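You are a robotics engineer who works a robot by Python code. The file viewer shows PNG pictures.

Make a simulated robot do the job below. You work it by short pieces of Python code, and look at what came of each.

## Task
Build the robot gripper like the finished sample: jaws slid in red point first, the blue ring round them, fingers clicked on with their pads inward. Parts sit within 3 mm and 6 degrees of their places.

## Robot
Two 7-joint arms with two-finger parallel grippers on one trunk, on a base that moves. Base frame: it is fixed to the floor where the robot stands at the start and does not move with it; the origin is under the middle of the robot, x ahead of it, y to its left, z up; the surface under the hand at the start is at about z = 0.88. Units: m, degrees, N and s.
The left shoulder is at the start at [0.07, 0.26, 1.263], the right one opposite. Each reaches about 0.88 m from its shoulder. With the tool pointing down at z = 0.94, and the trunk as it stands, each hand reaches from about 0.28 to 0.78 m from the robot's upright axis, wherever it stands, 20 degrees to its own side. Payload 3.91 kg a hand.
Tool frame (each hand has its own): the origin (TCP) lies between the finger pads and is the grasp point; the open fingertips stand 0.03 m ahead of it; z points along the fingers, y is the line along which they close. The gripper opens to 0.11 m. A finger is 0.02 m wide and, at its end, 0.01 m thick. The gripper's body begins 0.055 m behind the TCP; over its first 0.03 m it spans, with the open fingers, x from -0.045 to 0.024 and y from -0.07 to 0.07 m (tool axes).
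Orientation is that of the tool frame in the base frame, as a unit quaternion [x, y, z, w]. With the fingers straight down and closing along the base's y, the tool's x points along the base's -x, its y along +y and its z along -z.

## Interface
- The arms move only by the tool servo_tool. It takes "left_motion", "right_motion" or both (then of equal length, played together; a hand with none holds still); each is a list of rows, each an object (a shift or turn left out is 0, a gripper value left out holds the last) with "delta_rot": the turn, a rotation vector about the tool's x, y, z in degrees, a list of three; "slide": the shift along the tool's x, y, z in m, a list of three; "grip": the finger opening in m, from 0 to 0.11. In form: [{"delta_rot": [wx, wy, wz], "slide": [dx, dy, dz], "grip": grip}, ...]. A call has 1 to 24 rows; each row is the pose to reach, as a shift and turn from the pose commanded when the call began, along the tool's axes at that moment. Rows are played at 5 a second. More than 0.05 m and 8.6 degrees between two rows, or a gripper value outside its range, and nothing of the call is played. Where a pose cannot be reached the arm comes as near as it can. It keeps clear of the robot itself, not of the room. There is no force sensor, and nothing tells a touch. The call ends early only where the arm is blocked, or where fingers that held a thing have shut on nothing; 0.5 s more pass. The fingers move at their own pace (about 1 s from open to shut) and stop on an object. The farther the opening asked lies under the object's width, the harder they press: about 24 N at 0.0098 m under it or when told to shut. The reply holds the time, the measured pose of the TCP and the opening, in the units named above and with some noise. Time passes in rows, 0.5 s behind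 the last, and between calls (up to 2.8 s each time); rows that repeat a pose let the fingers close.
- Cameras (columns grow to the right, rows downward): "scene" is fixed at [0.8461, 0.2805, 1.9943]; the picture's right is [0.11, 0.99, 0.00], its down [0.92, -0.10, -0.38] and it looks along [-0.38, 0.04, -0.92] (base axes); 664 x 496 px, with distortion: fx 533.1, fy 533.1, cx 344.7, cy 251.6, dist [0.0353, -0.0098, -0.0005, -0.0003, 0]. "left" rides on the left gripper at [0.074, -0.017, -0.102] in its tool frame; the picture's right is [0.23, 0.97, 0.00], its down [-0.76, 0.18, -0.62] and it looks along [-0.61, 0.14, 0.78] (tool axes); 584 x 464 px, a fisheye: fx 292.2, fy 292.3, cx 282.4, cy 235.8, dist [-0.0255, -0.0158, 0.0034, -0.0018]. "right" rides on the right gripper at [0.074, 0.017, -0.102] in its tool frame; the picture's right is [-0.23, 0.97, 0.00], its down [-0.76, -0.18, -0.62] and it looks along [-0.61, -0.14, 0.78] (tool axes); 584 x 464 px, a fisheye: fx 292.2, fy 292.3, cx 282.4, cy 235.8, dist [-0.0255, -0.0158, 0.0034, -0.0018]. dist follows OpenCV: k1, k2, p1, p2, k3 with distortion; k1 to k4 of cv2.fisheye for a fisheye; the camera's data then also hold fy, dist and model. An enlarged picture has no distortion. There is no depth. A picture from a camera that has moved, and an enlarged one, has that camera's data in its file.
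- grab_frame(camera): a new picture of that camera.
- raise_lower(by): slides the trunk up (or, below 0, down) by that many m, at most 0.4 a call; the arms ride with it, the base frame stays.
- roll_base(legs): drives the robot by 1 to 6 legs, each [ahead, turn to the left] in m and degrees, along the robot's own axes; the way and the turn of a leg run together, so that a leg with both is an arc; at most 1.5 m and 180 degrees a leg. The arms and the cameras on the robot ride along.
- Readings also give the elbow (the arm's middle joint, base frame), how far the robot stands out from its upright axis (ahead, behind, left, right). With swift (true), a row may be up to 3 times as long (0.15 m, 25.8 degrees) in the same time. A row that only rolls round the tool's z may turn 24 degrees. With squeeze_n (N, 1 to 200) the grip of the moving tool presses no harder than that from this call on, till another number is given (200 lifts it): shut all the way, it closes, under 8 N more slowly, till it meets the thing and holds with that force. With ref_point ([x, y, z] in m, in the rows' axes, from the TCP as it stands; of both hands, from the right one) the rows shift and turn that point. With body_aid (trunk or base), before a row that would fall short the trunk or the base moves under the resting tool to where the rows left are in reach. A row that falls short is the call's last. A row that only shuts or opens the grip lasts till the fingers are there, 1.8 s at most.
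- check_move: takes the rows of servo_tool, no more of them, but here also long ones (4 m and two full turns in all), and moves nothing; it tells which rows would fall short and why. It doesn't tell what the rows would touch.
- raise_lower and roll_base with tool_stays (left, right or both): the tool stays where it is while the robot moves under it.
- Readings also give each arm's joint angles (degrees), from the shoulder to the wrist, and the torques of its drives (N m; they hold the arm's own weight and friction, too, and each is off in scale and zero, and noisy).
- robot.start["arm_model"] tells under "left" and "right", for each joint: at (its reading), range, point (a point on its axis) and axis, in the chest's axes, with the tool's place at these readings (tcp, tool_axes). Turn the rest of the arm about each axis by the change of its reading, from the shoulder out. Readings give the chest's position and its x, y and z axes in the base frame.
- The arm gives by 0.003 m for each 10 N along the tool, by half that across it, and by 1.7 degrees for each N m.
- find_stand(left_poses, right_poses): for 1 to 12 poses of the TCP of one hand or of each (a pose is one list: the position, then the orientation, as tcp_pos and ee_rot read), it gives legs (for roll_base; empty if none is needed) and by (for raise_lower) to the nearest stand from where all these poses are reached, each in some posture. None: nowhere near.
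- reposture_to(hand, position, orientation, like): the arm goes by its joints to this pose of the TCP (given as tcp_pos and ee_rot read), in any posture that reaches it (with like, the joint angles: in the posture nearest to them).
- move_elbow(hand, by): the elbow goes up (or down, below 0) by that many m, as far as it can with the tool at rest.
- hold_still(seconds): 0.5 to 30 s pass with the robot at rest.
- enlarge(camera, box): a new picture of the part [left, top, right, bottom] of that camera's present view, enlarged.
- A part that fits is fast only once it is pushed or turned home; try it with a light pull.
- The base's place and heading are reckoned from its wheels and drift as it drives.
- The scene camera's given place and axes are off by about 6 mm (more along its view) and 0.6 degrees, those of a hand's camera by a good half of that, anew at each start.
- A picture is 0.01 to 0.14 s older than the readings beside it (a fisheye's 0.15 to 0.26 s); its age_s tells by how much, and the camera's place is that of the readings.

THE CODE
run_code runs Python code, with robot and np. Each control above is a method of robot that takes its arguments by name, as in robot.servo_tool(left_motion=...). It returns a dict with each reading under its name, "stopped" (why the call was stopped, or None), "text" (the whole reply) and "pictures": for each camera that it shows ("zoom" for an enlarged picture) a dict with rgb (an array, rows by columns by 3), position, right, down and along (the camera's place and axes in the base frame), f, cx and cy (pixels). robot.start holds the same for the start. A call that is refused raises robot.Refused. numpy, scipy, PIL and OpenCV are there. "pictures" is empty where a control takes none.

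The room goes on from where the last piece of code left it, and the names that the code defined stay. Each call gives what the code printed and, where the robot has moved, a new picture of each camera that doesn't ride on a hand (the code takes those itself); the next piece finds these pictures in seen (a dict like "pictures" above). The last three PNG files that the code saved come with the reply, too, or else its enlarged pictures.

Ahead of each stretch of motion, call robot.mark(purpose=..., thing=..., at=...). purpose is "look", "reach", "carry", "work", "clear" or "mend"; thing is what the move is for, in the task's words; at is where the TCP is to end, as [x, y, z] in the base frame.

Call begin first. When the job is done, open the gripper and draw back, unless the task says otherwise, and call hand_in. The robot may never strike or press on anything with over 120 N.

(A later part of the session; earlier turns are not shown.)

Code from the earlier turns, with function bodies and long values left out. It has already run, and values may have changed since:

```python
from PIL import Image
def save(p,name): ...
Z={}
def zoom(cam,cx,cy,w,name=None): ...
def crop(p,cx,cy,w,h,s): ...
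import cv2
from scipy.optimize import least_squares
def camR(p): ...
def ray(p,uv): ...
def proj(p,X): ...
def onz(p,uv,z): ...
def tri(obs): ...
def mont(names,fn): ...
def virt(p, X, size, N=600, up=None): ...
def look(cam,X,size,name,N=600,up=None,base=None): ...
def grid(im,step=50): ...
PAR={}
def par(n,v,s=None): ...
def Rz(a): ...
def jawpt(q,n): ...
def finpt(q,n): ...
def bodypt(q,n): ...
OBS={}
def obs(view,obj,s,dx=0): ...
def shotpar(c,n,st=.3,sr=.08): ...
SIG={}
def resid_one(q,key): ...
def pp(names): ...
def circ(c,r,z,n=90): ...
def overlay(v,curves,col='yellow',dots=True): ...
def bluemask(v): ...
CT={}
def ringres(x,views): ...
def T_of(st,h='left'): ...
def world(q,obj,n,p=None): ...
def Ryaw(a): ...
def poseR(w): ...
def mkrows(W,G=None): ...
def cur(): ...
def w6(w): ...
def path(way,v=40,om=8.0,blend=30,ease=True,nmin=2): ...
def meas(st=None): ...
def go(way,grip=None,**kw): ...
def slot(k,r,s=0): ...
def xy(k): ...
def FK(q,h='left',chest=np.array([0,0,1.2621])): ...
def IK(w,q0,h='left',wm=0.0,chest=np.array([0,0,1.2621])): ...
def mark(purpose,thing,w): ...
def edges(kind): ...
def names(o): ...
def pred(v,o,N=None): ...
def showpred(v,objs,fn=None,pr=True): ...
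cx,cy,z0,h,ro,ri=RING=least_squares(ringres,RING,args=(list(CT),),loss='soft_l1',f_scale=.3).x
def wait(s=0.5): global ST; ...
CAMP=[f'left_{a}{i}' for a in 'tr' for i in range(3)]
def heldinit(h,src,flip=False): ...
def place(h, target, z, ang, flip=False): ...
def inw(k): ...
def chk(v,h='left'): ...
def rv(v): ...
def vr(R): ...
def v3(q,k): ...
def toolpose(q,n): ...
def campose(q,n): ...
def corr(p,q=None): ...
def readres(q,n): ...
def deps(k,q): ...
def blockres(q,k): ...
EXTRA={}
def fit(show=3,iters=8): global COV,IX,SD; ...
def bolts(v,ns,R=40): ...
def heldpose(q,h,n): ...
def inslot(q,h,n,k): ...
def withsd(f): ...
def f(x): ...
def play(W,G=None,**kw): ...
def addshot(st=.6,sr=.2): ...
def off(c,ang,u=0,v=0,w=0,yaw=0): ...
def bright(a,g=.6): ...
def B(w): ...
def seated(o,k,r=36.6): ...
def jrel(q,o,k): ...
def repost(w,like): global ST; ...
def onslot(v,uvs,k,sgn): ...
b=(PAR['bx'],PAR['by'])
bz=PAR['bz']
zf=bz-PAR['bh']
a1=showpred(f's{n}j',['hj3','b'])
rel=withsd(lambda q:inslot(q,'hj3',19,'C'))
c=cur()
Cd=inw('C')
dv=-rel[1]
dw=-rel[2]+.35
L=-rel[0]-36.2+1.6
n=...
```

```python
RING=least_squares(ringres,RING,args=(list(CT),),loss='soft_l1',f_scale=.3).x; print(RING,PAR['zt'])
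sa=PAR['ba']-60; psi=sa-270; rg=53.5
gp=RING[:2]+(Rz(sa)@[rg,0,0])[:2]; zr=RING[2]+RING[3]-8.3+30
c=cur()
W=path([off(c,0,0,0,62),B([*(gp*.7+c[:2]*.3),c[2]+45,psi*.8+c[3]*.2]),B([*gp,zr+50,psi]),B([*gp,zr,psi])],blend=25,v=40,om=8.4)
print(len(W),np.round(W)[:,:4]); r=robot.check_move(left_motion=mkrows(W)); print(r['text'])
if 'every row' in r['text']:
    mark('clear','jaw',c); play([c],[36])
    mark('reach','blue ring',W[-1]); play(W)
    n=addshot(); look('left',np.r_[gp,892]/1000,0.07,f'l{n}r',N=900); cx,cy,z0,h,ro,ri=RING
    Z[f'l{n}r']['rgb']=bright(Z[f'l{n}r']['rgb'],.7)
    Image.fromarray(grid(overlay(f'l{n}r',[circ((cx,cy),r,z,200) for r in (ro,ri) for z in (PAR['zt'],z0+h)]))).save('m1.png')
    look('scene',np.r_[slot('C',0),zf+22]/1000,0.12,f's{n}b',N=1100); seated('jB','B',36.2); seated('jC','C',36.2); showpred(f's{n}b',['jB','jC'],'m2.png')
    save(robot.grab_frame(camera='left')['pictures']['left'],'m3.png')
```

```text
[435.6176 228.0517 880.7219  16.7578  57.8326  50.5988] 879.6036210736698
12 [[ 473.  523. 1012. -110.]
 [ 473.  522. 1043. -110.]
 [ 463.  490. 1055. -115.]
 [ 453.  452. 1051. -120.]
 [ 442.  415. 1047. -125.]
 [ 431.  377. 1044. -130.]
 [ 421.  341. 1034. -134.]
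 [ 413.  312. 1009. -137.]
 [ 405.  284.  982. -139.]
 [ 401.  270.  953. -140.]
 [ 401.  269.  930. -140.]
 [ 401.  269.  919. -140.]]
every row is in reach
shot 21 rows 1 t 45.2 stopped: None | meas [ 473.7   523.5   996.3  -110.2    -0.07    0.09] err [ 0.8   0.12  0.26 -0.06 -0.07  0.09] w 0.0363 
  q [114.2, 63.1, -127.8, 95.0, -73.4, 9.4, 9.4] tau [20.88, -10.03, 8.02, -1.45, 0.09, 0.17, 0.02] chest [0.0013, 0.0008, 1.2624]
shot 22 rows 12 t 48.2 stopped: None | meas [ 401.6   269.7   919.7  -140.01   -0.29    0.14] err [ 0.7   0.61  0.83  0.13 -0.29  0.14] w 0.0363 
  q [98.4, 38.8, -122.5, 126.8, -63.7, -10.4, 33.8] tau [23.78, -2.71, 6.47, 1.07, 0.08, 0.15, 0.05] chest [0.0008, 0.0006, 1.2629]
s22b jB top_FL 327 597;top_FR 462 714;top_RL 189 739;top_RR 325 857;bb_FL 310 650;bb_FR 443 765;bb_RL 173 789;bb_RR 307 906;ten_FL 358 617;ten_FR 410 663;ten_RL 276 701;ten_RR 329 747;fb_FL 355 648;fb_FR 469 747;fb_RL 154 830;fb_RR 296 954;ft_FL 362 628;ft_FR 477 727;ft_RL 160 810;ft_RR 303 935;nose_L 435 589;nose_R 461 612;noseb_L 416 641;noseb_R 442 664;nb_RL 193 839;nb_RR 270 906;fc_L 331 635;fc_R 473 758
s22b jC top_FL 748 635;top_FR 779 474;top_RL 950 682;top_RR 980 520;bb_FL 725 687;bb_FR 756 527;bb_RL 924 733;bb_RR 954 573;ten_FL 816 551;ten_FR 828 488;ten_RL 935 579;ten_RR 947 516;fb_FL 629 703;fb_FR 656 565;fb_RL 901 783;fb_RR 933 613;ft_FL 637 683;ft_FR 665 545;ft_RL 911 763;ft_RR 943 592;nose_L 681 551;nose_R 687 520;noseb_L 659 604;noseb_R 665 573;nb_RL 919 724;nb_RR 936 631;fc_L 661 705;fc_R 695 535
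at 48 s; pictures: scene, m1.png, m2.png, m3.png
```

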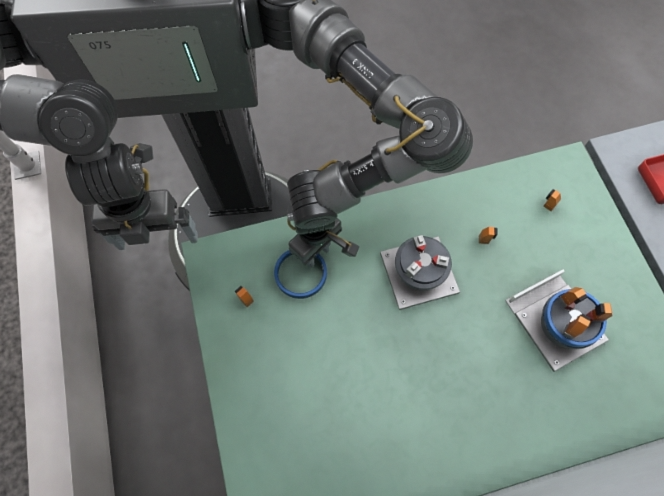

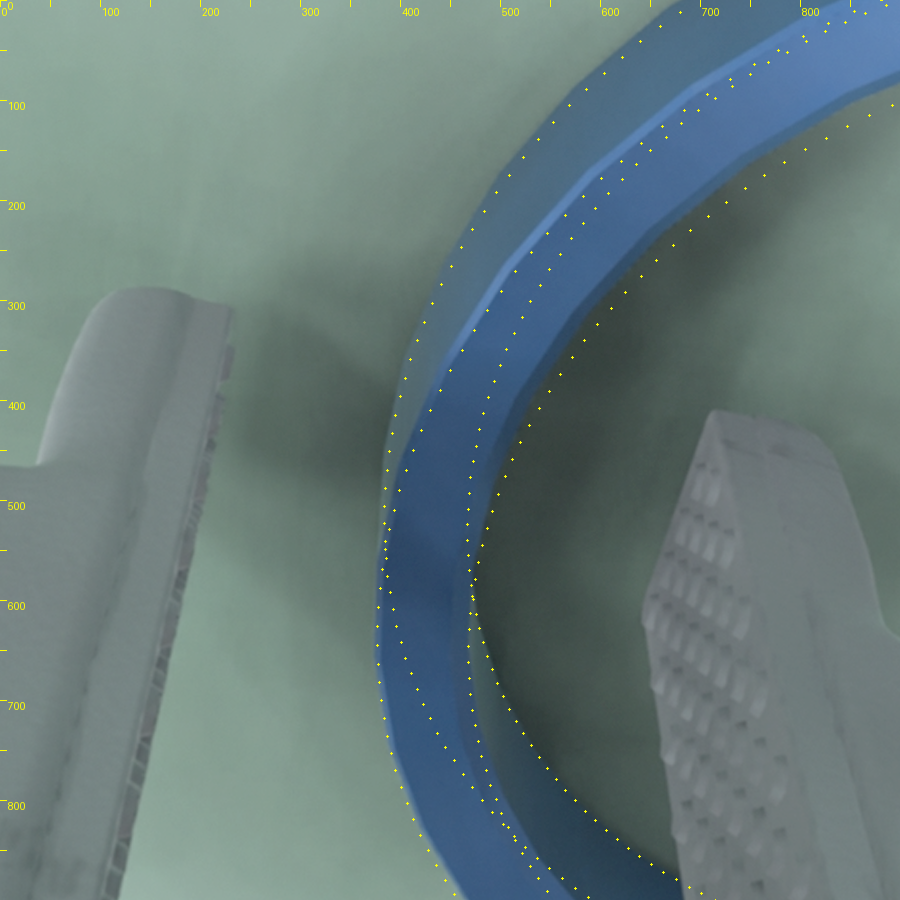

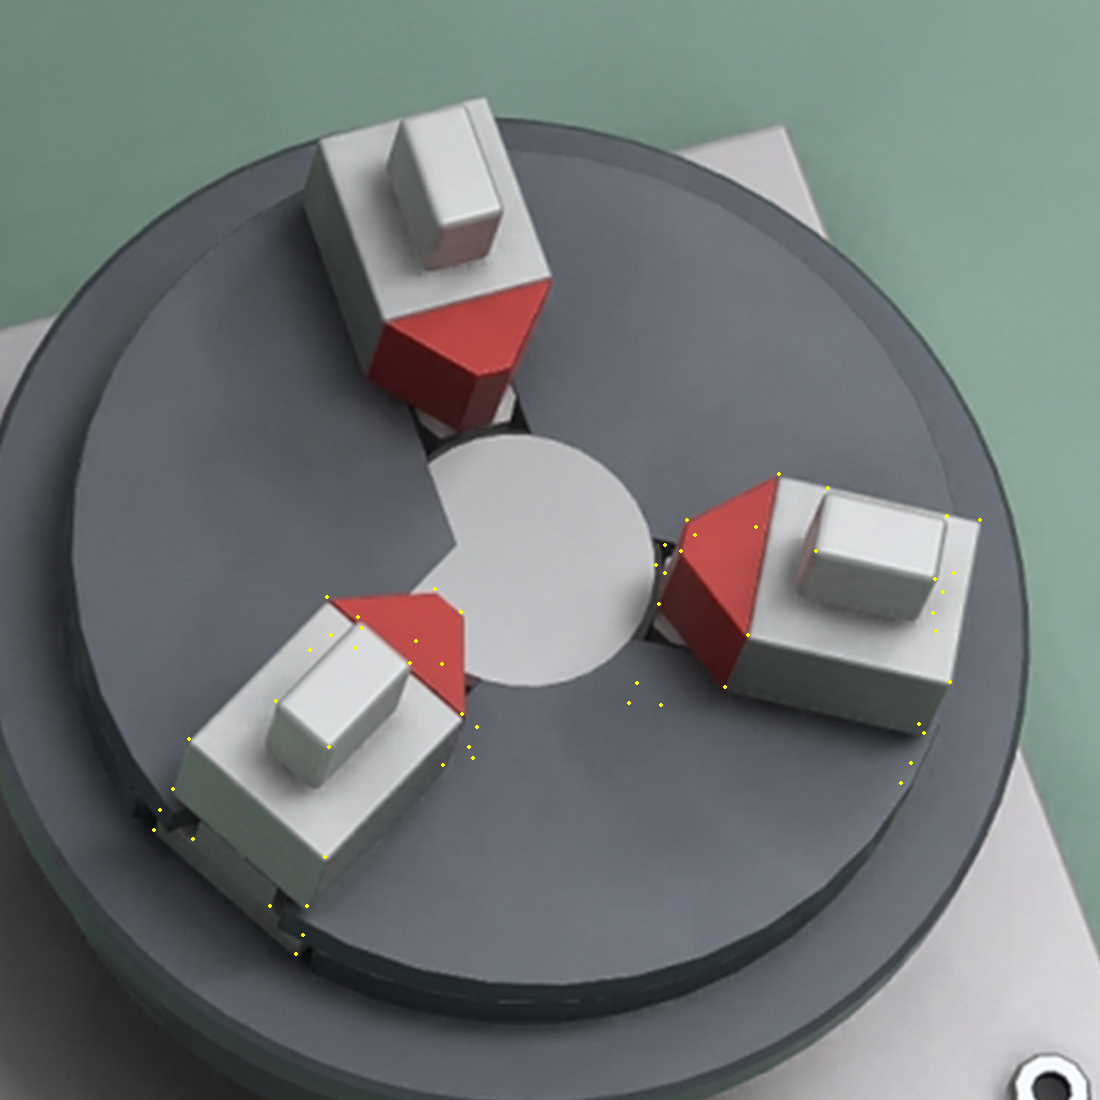

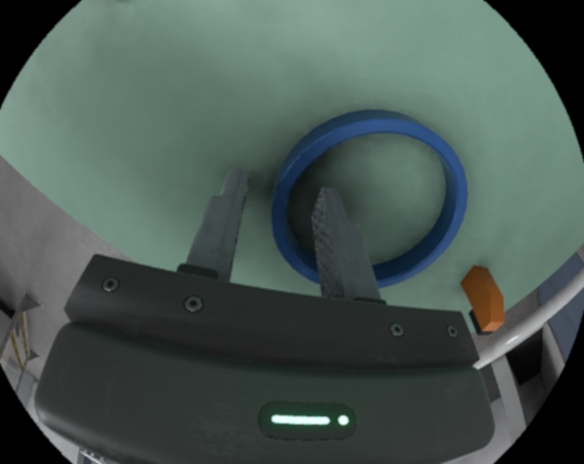

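```python
obs('s22b','jB','top_FL 329 600;top_FR 464 717;top_RL 190 741;top_RR 326 859;bb_RL 175 791;bb_RR 308 907;nose_L 437 592;nose_R 463 615;ten_FL 359 620;ten_FR 412 666;ten_RL 277 703;ten_RR 330 749')
obs('s22b','jC','top_FL 748 638;top_FR 778 477;top_RL 949 684;top_RR 979 522;bb_FL 725 689;bb_RL 923 735;nose_L 681 554;nose_R 686 522;ten_FL 816 554;ten_FR 827 491;ten_RL 935 581;ten_RR 946 518')
obs('s22b','jA','top_RR 320 139;top_RL 486 97;top_FL 551 278;top_FR 386 321;nose_R 478 376;nose_L 510 368;bb_FR 367 376')
play([cur()],[0]); n=addshot()
fit(3)
for k in 'ABC': print(k,jrel(PAR,'j'+k,k).round(2))
look('left',np.r_[RING[:2],889]/1000,0.15,f'l{n}r',N=1100); look('scene',np.r_[RING[:2],889]/1000,0.14,f's{n}r',N=1000); look('right',np.r_[RING[:2],889]/1000,0.14,f'r{n}r',N=1000)
cx,cy,z0,h,ro,ri=RING; C=[circ((cx,cy),r,z,120) for r in (ro,ri) for z in (PAR['zt'],z0+h)]
for i,c_ in enumerate('lsr'): Image.fromarray(bright(overlay(f'{c_}{n}r',C),.75)).save(f'm{i+1}.png')
```

```text
shot 23 rows 1 t 48.9 stopped: None | meas [ 402.    266.9   920.1  -140.38   -0.25    0.03] err [ 1.1  -2.19  1.23 -0.23 -0.25  0.03] w 0.008 
  q [98.5, 38.9, -122.5, 126.9, -63.8, -10.3, 33.3] tau [24.47, -1.57, 6.58, 1.3, 0.08, 0.17, 0.04] chest [0.0009, 0.0007, 1.2629]
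('s22b', 'jB') rms 0.6 mean [0. 0.] []
('s22b', 'jC') rms 0.7 mean [ 0. -0.] []
('s22b', 'jA') rms 1.4 mean [0.4 1.1] []
A [-36.25   0.06   0.02  -0.36]
B [-36.32  -0.28  -0.    -0.24]
C [-36.2    0.31  -0.     0.16]
at 49 s; pictures: scene, m1.png, m2.png, m3.png
```

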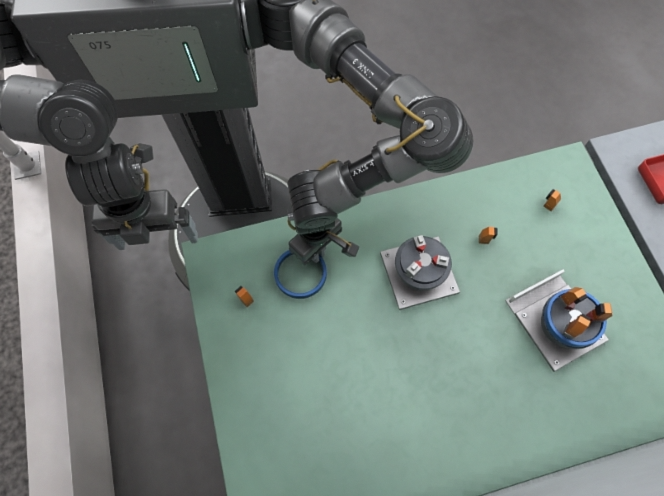

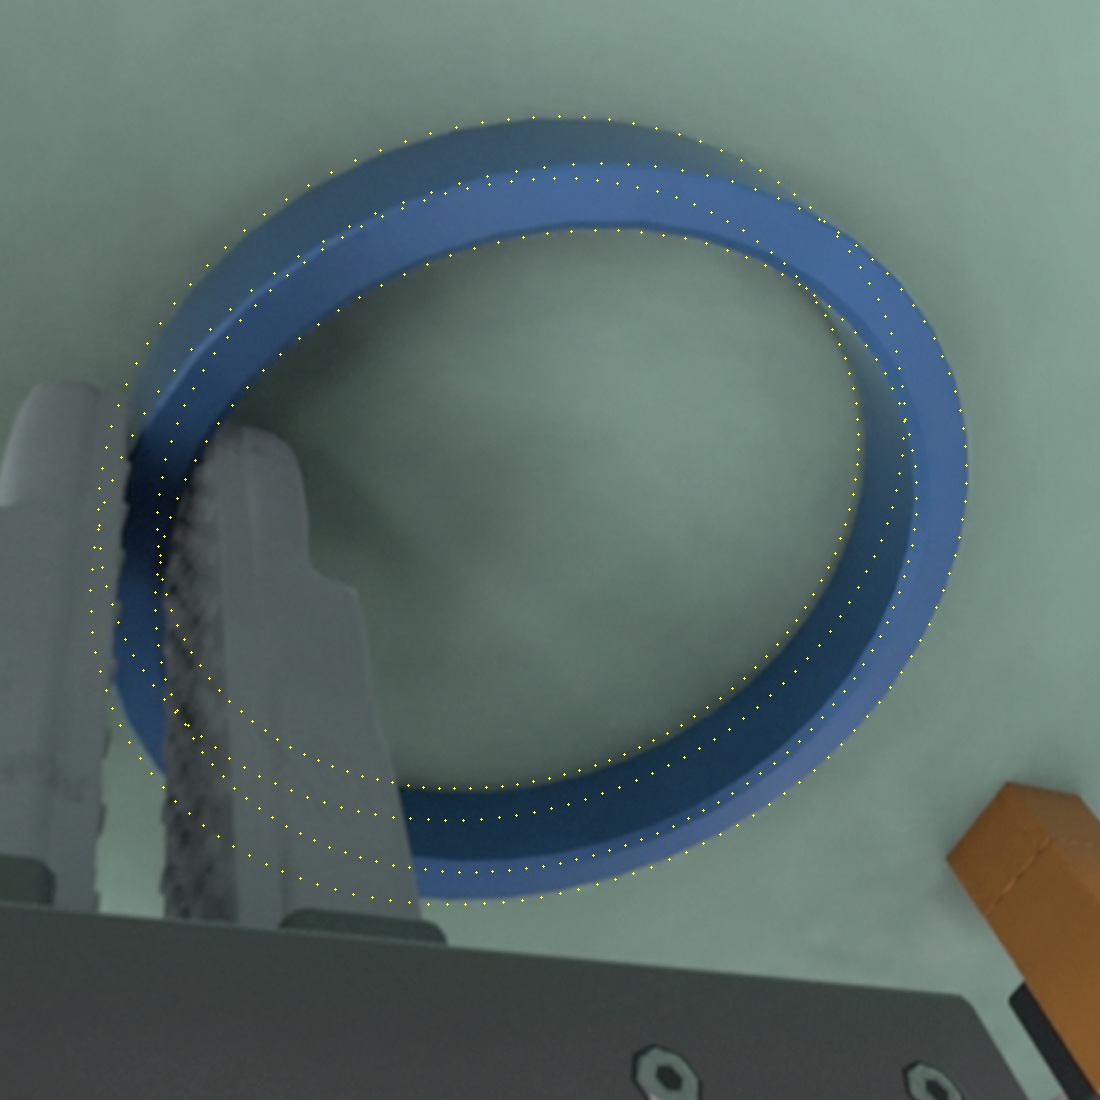

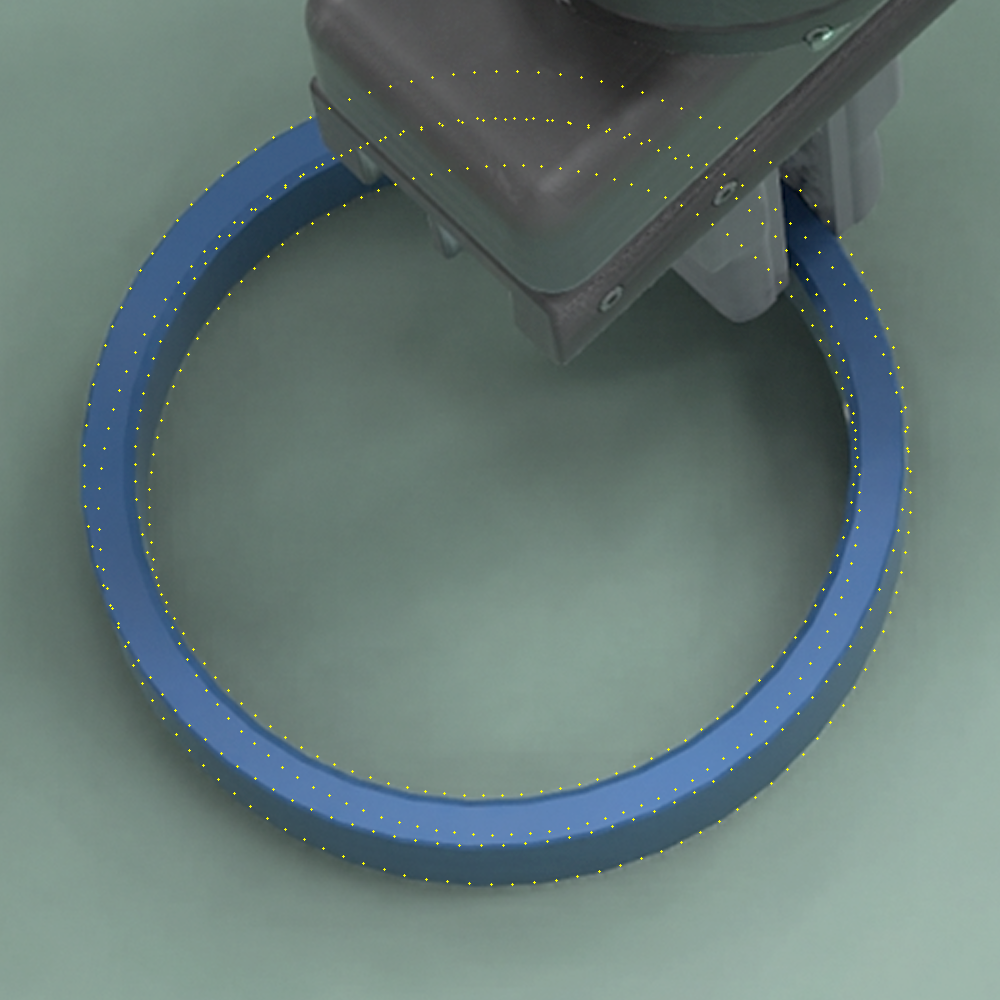

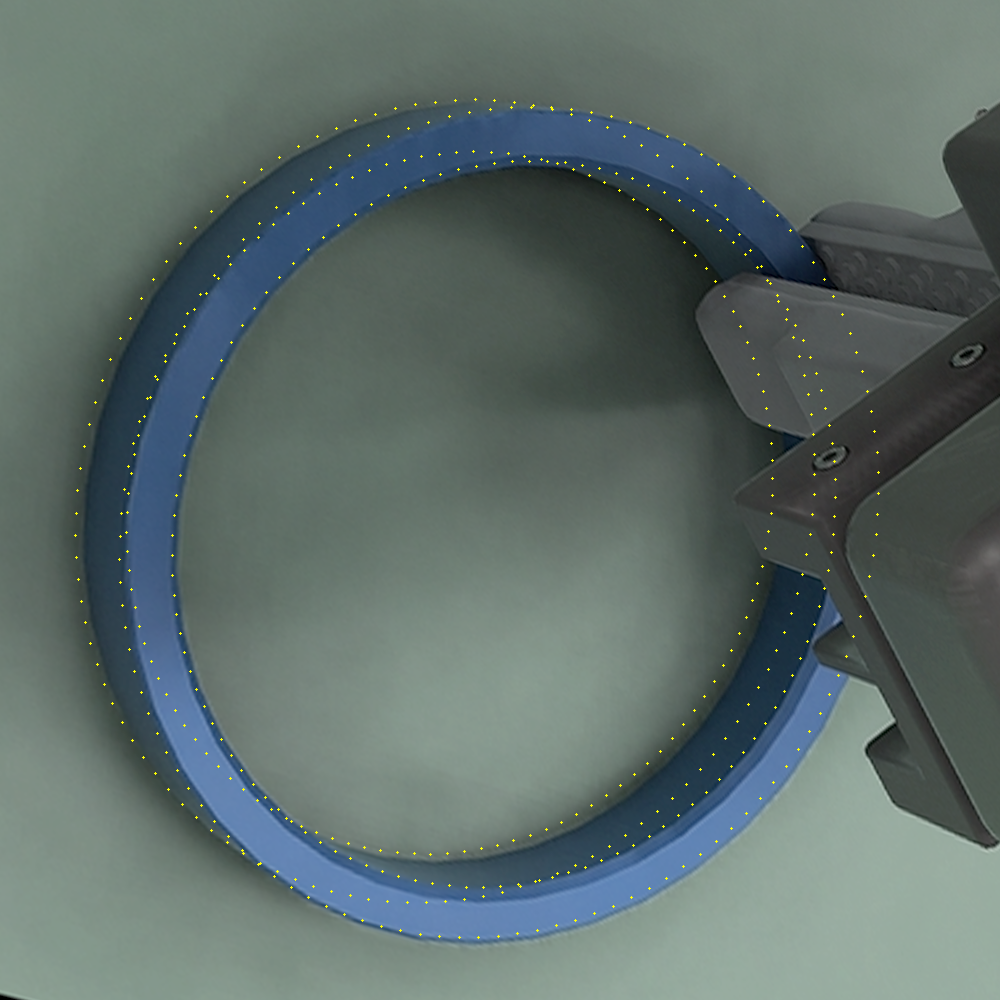

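```python
b=np.array([PAR['bx'],PAR['by']]); zf=PAR['bz']-PAR['bh']; c=cur()
g2=b+(Rz(sa)@[53.6,0,0])[:2]
W=path([c+[0,3,50,0,0,0],[410,375,1058,psi],B([*g2,1058,psi]),B([*g2,zf+40+38,psi])],blend=18,v=36)
W.append(W[-1].copy()); W[-2]=W[-2]+[0,0,2,0,0,0]
print(len(W),np.round(W)[:,:4]); r=robot.check_move(left_motion=mkrows(W)); print(r['text'])
if 'every row' in r['text']:
    mark('carry','blue ring',[*g2,zf+44]); play(W); n=addshot()
    X=np.r_[b,zf+35]/1000
    look('left',X,0.15,f'l{n}r',N=1100); look('scene',X,0.15,f's{n}r',N=1100); look('right',X,0.15,f'r{n}r',N=1000)
    C=[circ(b,r,z,120) for r in (ro,ri) for z in (zf+38,zf+38+17.7)]
    for i,c_ in enumerate('lsr'): Image.fromarray(grid(bright(overlay(f'{c_}{n}r',C),.75))).save(f'm{i+1}.png')
```

```text
14 [[ 401.  270.  932. -140.]
 [ 401.  272.  959. -140.]
 [ 403.  291.  985. -140.]
 [ 405.  317. 1007. -140.]
 [ 407.  342. 1029. -140.]
 [ 409.  367. 1051. -140.]
 [ 413.  399. 1058. -140.]
 [ 416.  433. 1058. -140.]
 [ 419.  466. 1058. -140.]
 [ 423.  499. 1058. -140.]
 [ 426.  527. 1054. -140.]
 [ 426.  532. 1037. -140.]
 [ 426.  532. 1029. -140.]
 [ 426.  532. 1027. -140.]]
every row is in reach
shot 24 rows 14 t 52.1 stopped: None | meas [ 426.2   532.2  1027.5  -140.38   -0.15    0.07] err [-0.05 -0.04  0.21 -0.23 -0.15  0.07] w 0.0079 
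  q [124.8, 70.0, -131.4, 104.4, -79.3, 9.0, -19.4] tau [17.95, -15.37, 8.99, -0.87, 0.15, 0.11, 0.13] chest [0.0009, 0.0008, 1.2626]
at 52 s; pictures: scene, m1.png, m2.png, m3.png
```

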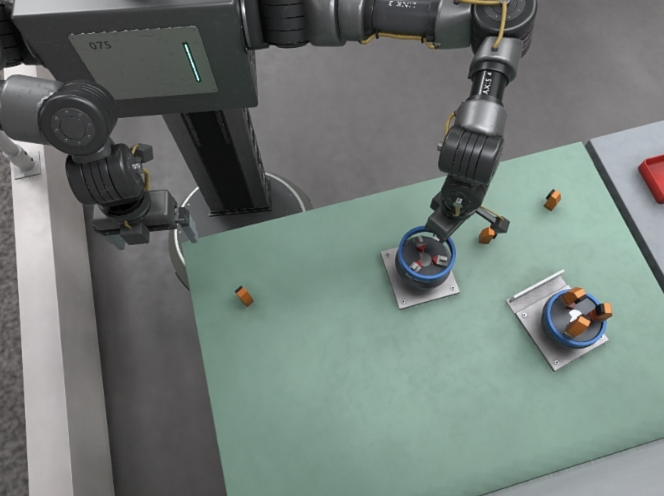

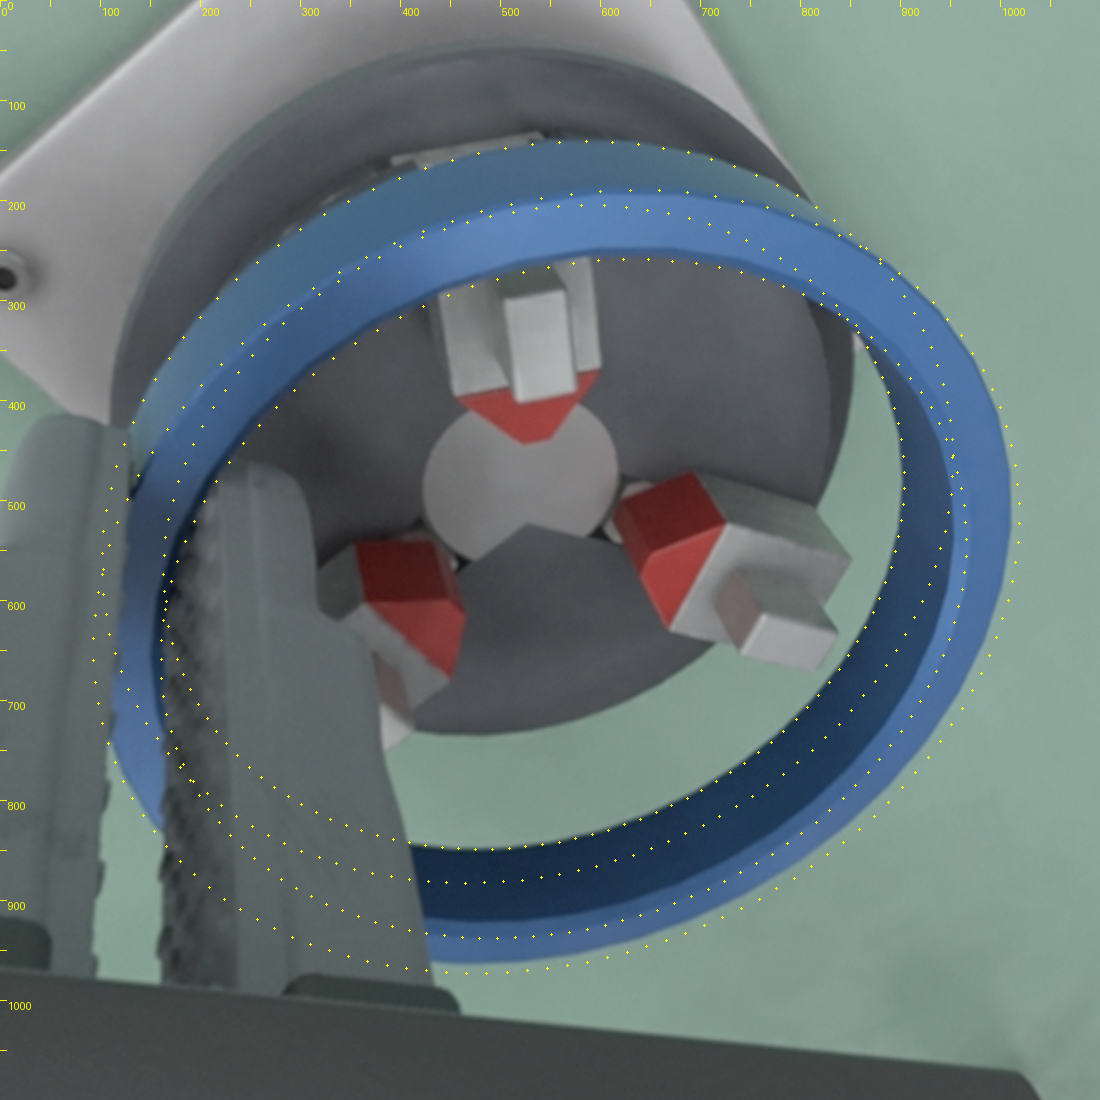

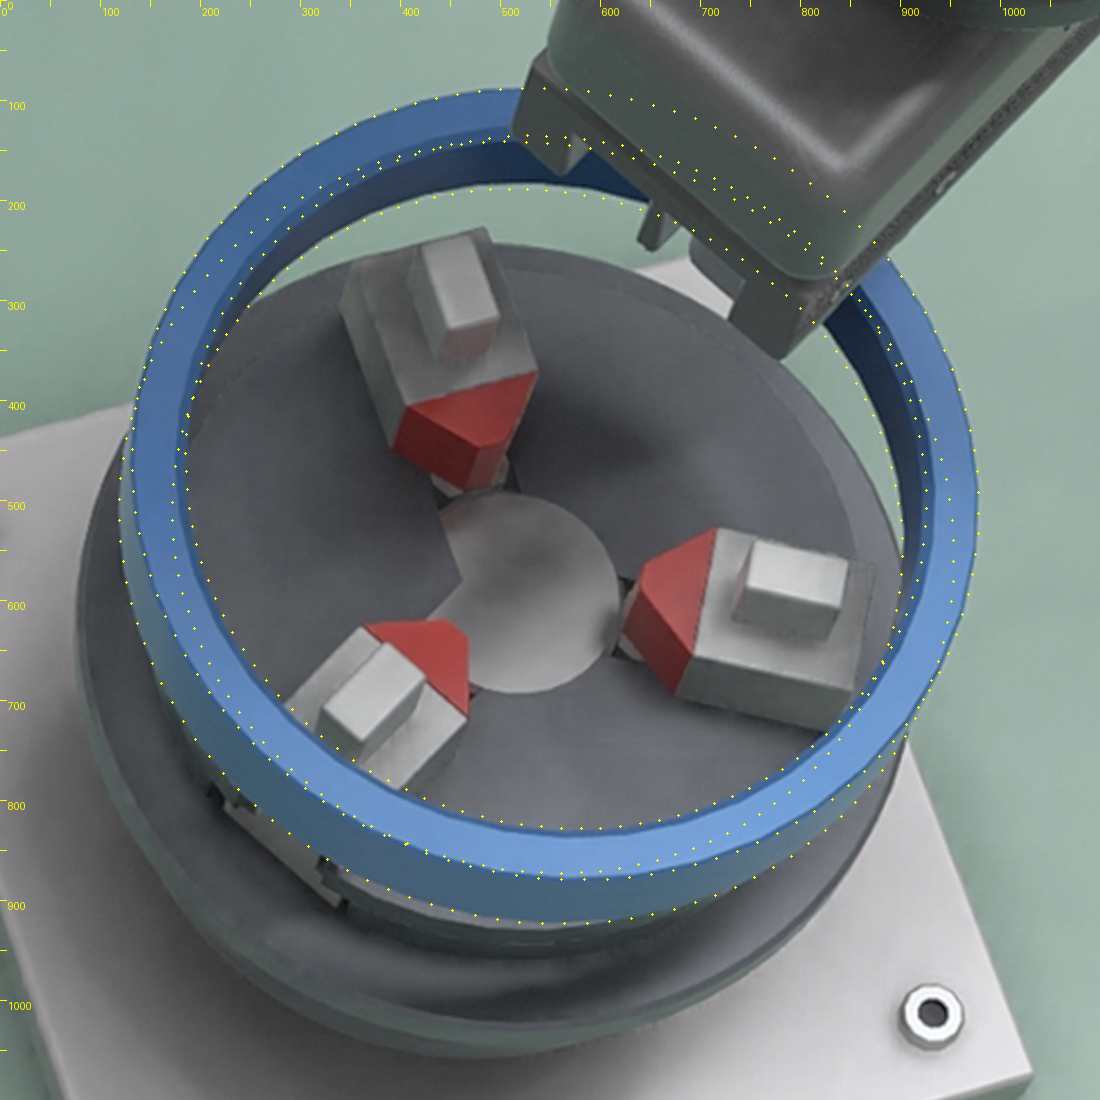

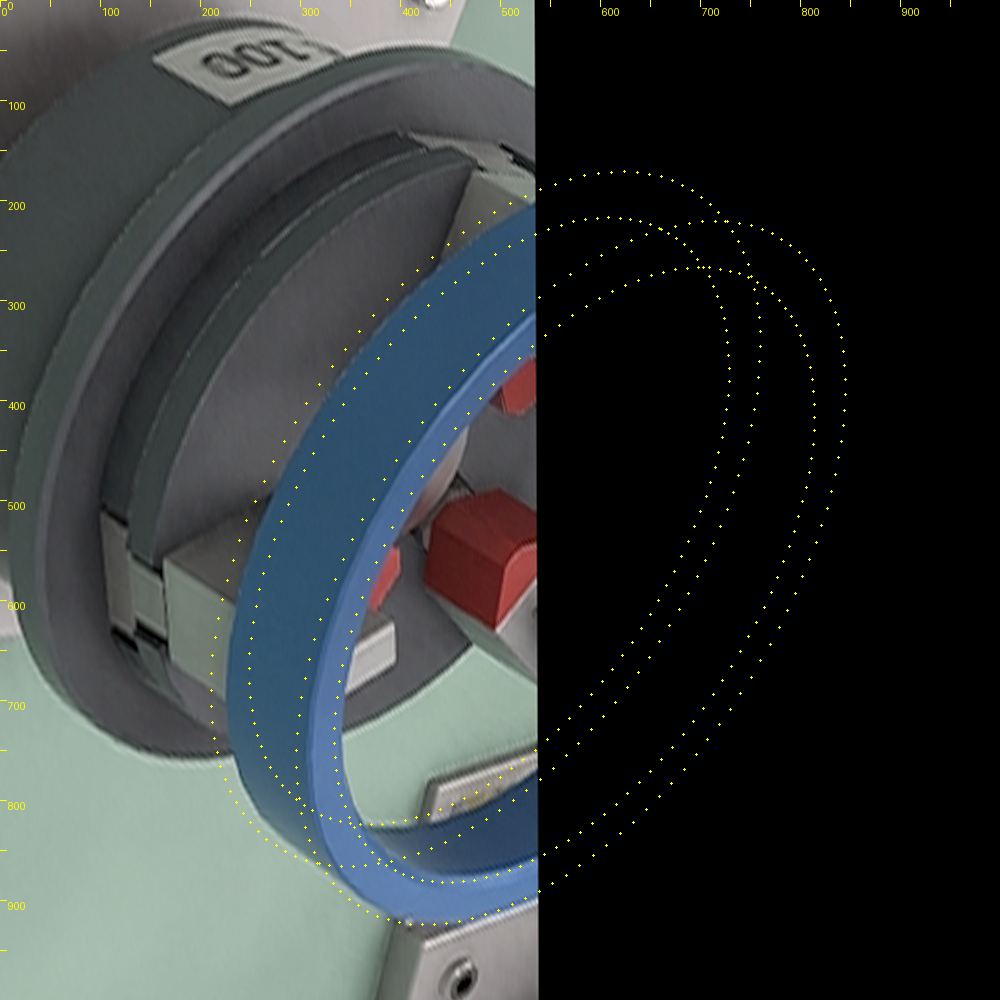

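```python
for k_,v_ in dict(rh=17.7,rro=57.8,rri=50.5,rcr=1.2,rch=2.0).items(): par(k_,v_,1)
par('hrx',0,3);par('hry',53.6,2);par('hrz',-40,2);par('hra',0,.01);par('hrp',0,2);par('hrr',0,2)
par('r0x',RING[0],5);par('r0y',RING[1],5)
def contours(v):
    m=cv2.morphologyEx(bluemask(v),cv2.MORPH_OPEN,np.ones((3,3)))
    a=Z[v]['rgb'].astype(float); m&=((a[...,2]-a[...,0])/(a.sum(-1)+30)>0.09).astype(np.uint8)
    cs,_=cv2.findContours(m,cv2.RETR_LIST,cv2.CHAIN_APPROX_NONE)
    return np.vstack([c[::25,0] for c in cs if len(c)>400]).astype(float)
def ringsil(q,v,pts,o,R):
    p=corr(Z[v],q); d=ray(p,pts)@R; c=(p['position']*1000-o)@R
    def rad(z): return np.linalg.norm(c[:2]+d[:,:2]*((z-c[2])/d[:,2])[:,None],axis=1)
    h=q['rh']; out=np.min([rad(z) for z in np.linspace(0,h,7)],0)-q['rro']
    inn=np.max([rad(0)-q['rcr'],rad(q['rch']),rad(h-q['rch']),rad(h)-q['rcr']],0)-q['rri']
    return np.where(np.abs(out)<np.abs(inn),out,inn)
def addring(v,pose,tol=1.0,sig=.5):
    pts=contours(v); r=ringsil(PAR,v,pts,*pose(PAR)); pts=pts[np.abs(r)<tol]
    EXTRA['ring'+v]=lambda q:ringsil(q,v,pts,*pose(q))/sig; print(v,len(r),len(pts))
for v in ['s0ring','l0ring','r0ring']: addring(v,lambda q:(np.array([q['r0x'],q['r0y'],q['zt']]),np.eye(3)))
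for v in ['l24r','s24r']: addring(v,lambda q:heldpose(q,'hr',24),2)
for o in ('jB','jC','jA','b'): showpred('l24r',[o])
obs('l24r','jB','top_FR 727 522;top_RR 852 557;top_FL 669 630;bb_FR 694 471;nose_R 652 552;ten_FR 765 613;ten_RR 840 632;ten_RL 816 672;ten_FL 739 654')
obs('l24r','jC','top_FR 456 397;top_FL 602 367;nose_R 524 444;nose_L 550 439;ten_RR 503 297;ten_RL 565 287;ten_FL 578 393;ten_FR 517 405')
obs('l24r','b','wedge 527 522'); SIG['l24r']=2
fit(3); pp(['rh','rro','rri','rcr','rch']+['hr'+a for a in 'xyzpr']+['zt','bz','bh'])
print({k:(np.sqrt(np.mean(f(PAR)**2))*.5).round(2) for k,f in EXTRA.items() if k[:4]=='ring'})
def ringrel(q,n):
    o,R=heldpose(q,'hr',n); return np.r_[o-[q['bx'],q['by'],q['bz']-q['bh']],np.degrees(np.cross([0,0,1],R[:,2]))]
rel=withsd(lambda q:ringrel(q,24)); print(v3(PAR,'left24_t'),v3(PAR,'left24_r'),v3(PAR,'cmd_t'))
```

```text
s0ring 172 172
l0ring 166 166
r0ring 170 167
l24r 167 128
s24r 164 155
l24r jB top_FL 663 633;top_FR 723 526;top_RL 786 663;top_RR 848 562;bb_FL 634 575;bb_FR 689 473;bb_RL 751 606;bb_RR 807 509;ten_FL 735 658;ten_FR 760 616;ten_RL 810 677;ten_RR 836 636;fb_FL 567 511;fb_FR 611 423;fb_RL 721 565;fb_RR 778 464;ft_FL 577 530;ft_FR 621 441;ft_RL 733 584;ft_RR 792 482;nose_L 635 577;nose_R 646 556;noseb_L 606 522;noseb_R 617 501;nb_RL 746 562;nb_RR 778 506;fc_L 588 545;fc_R 644 436
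l24r jC top_FL 597 370;top_FR 450 399;top_RL 581 200;top_RR 422 229;bb_FL 568 323;bb_FR 431 349;bb_RL 551 163;bb_RR 404 189;ten_FL 573 391;ten_FR 511 404;ten_RL 562 288;ten_RR 498 300;fb_FL 543 342;fb_FR 434 364;fb_RL 534 132;fb_RR 385 158;ft_FL 553 359;ft_FR 441 381;ft_RL 544 145;ft_RR 391 171;nose_L 545 441;nose_R 517 447;noseb_L 521 390;noseb_R 495 395;nb_RL 509 151;nb_RR 426 165;fc_L 564 338;fc_R 424 365
l24r jA top_FL 360 606;top_FR 446 684;top_RL 237 698;top_RR 328 770;bb_FL 348 546;bb_FR 429 622;bb_RL 233 634;bb_RR 319 704;ten_FL 374 705;ten_FR 409 735;ten_RL 299 760;ten_RR 335 789;fb_FL 389 470;fb_FR 454 537;fb_RL 227 580;fb_RR 315 655;ft_FL 394 490;ft_FR 461 557;ft_RL 228 602;ft_RR 318 677;nose_L 444 602;nose_R 461 618;noseb_L 428 543;noseb_R 443 558;nb_RL 250 620;nb_RR 298 661;fc_L 370 493;fc_R 453 576
l24r b m_AL 305 698;m_AR 234 641;m_BL 805 518;m_BR 759 596;m_CL 412 172;m_CR 533 151;c_AL 316 677;c_AR 263 633;c_BL 779 521;c_BR 744 582;c_CL 431 200;c_CR 522 184;fl_AL 323 664;fl_AR 216 573;fl_BL 785 454;fl_BR 716 577;fl_CL 366 158;fl_CR 548 127;u_AL 302 676;u_AR 233 620;u_BL 792 500;u_BR 748 577;u_CL 406 159;u_CR 523 139;wedge 521 522
('l24r', 'jB') rms 1.3 mean [-0.2  0.8] []
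('l24r', 'jC') rms 2.1 mean [-0.1 -0.8] []
('l24r', 'b') rms 2.2 mean [-1.2 -1.9] []
rh=18.12±0.15; rro=57.67±0.06; rri=50.39±0.08; rcr=2.17±0.25; rch=1.38±0.18; hrx=-0.15±0.14; hry=53.35±0.13; hrz=-41.31±0.49; hrp=0.23±0.16; hrr=-1.08±0.15; zt=879.77±0.49; bz=962.40±0.47; bh=12.65±0.13
{'rings0ring': np.float64(0.22), 'ringl0ring': np.float64(0.21), 'ringr0ring': np.float64(0.21), 'ringl24r': np.float64(0.52), 'rings24r': np.float64(0.27)}
rel (inward,left,up,roll,pitch,yaw) [-0.84  0.36 36.66  0.88  0.59 -0.  ] +- [0.09 0.08 0.17 0.17 0.14 0.  ]
[-0.4906  0.2665  0.0111] [-0.1127  0.1029 -0.2923] [0.433  0.0221 0.4017]
at 52 s; pictures: none, as the robot has not moved
```

```python
b=np.array([PAR['bx'],PAR['by']]); zf=PAR['bz']-PAR['bh']; c=cur()
o,R=heldpose(PAR,'hr',24); tp,tR=toolpose(PAR,24); dR=rv([-rel[3],-rel[4],0])
d=np.r_[b-(tp+dR@(o-tp))[:2],PAR['bz']+30.7-tp[2]]; print(d,'ring bottom above floor',(tp+d+dR@(o-tp))[2]-zf)
W=[c+[d[0]*f,d[1]*f,z,0,-rel[3]*f,-rel[4]*f] for f,z in ((.6,-2),(1,-5),(1,-10),(1,-16),(1,-21),(1,-24),(1,-27),(1,-30),(1,d[2]+2),(1,d[2]))]
mark('carry','blue ring',W[-1]); play(W); n=addshot(1,.3)
X=np.r_[b,zf+15]/1000
look('left',X,0.15,f'l{n}r',N=1100); look('scene',X,0.15,f's{n}r',N=1100); look('right',X,0.15,f'r{n}r',N=1000)
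C=[circ(b,r,z,120) for r in (57.7,50.4) for z in (zf+3,zf+3+18.1)]
for i,c_ in enumerate('lsr'): Image.fromarray(grid(bright(overlay(f'{c_}{n}r',C if c_=='s' else []),.75))).save(f'm{i+1}.png')
```

```text
[  0.4162   0.264  -34.5997] ring bottom above floor 3.0532635235074395
shot 25 rows 10 t 54.5 stopped: None | meas [ 427.7   532.7   992.6  -139.87   -0.71   -0.38] err [ 1.04  0.19 -0.09  0.28  0.17  0.21] w 0.0079 
  q [119.6, 70.6, -131.6, 103.6, -74.1, 6.5, -19.5] tau [19.01, -12.45, 8.66, -0.7, 0.12, 0.07, 0.06] chest [0.001, 0.0008, 1.2626]
at 54 s; pictures: scene, m1.png, m2.png, m3.png
```

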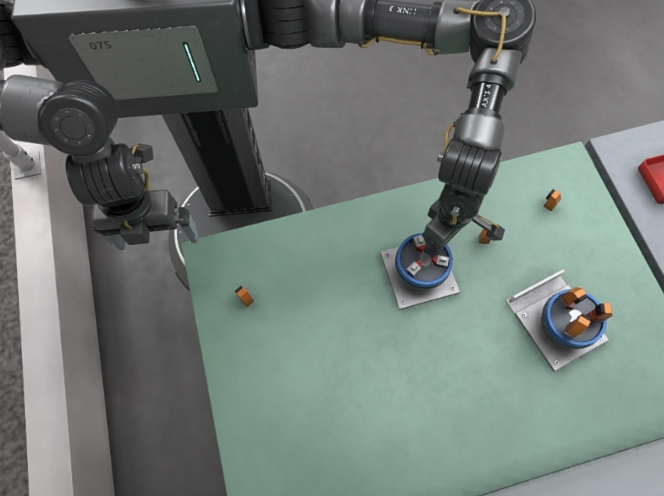

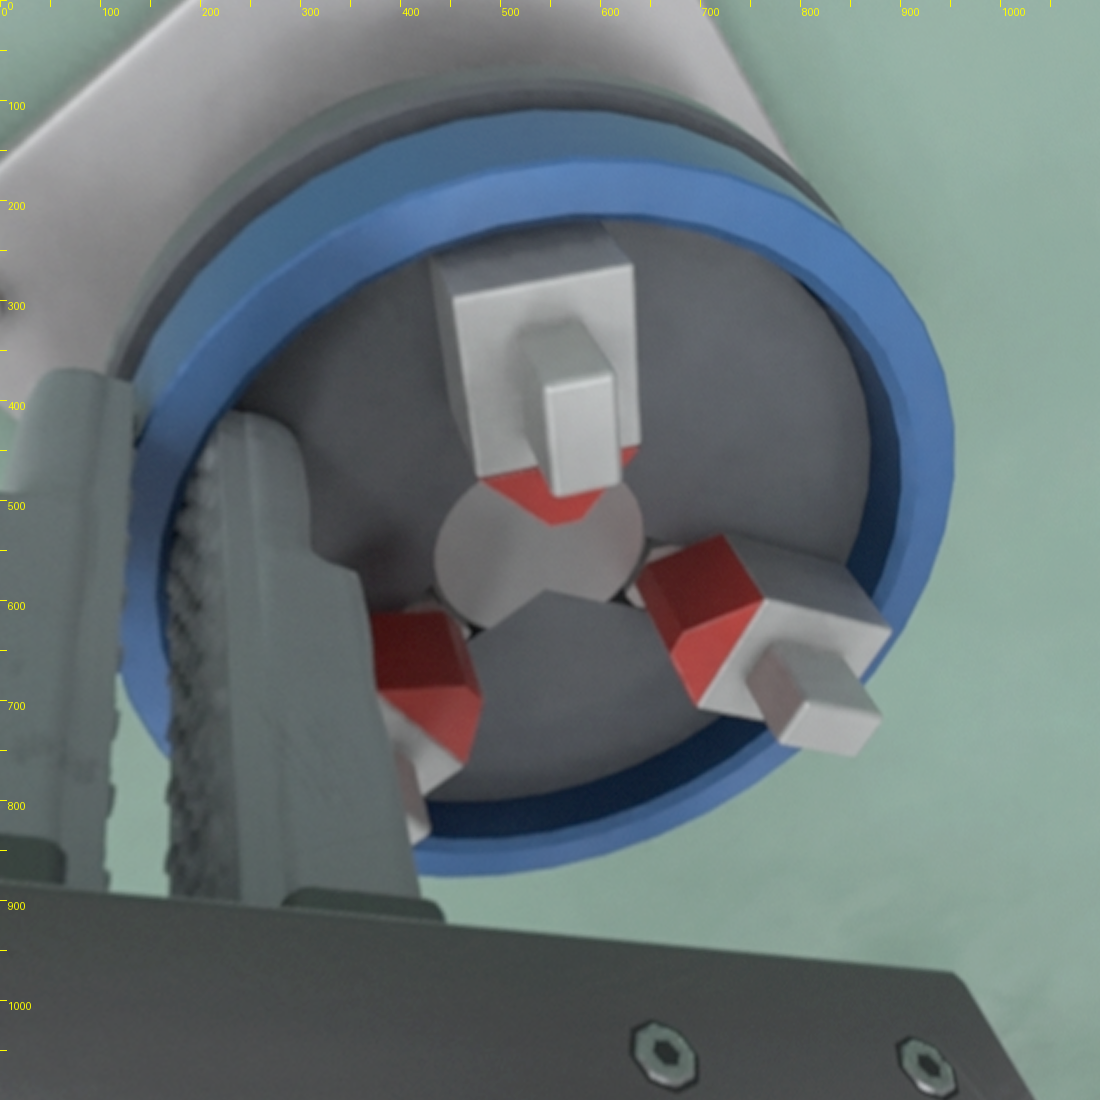

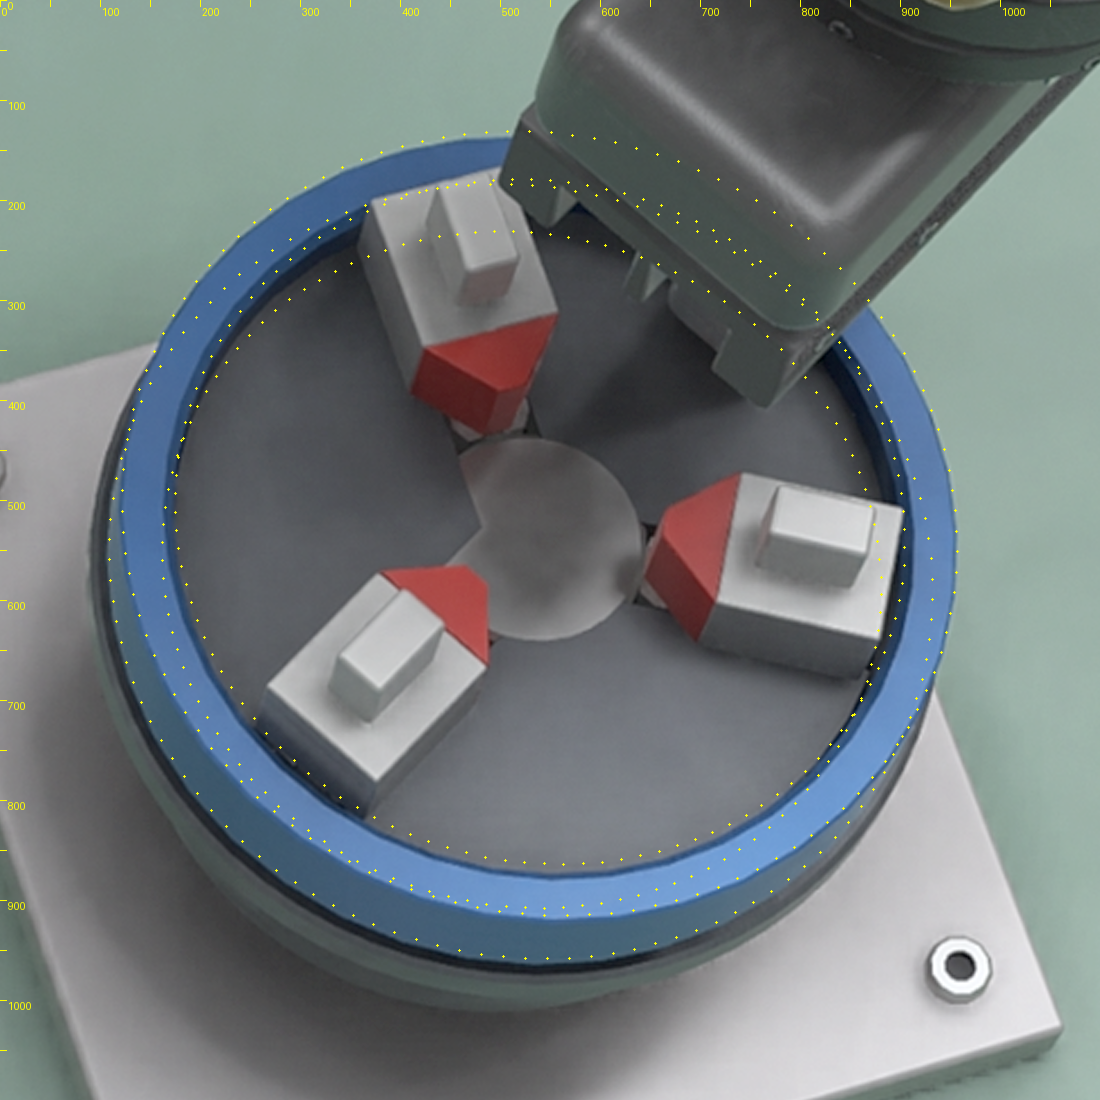

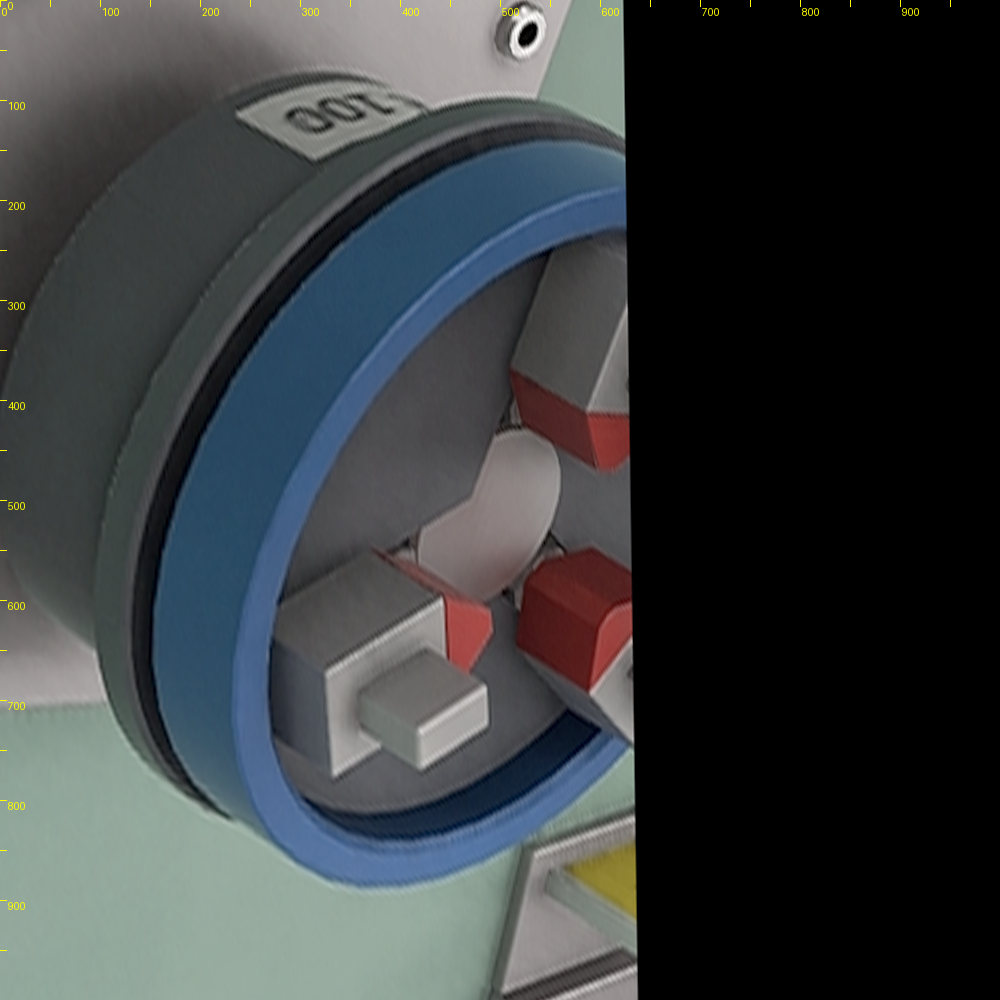

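```python
mark('clear','blue ring',cur()); play([cur()],[24]); n=addshot(1,.3)
look('left',X,0.15,f'l{n}r',N=1100); look('scene',X,0.15,f's{n}r',N=1100); look('right',X,0.15,f'r{n}r',N=1000)
C=[circ(b,r,z,120) for r in (57.7,) for z in (zf,zf+17.3)]
for i,c_ in enumerate('lsr'): Image.fromarray(grid(bright(overlay(f'{c_}{n}r',C if c_=='s' else []),.75))).save(f'm{i+1}.png')
```

```text
shot 26 rows 1 t 55.2 stopped: None | meas [ 427.3   531.8   993.5  -139.97   -0.88   -0.93] err [ 0.64 -0.71  0.81  0.17  0.   -0.34] w 0.0239 
  q [119.8, 70.9, -131.4, 104.1, -74.0, 6.2, -19.3] tau [18.12, -12.62, 8.25, -0.86, 0.13, 0.2, 0.06] chest [0.0009, 0.0007, 1.2626]
at 55 s; pictures: scene, m1.png, m2.png, m3.png
```

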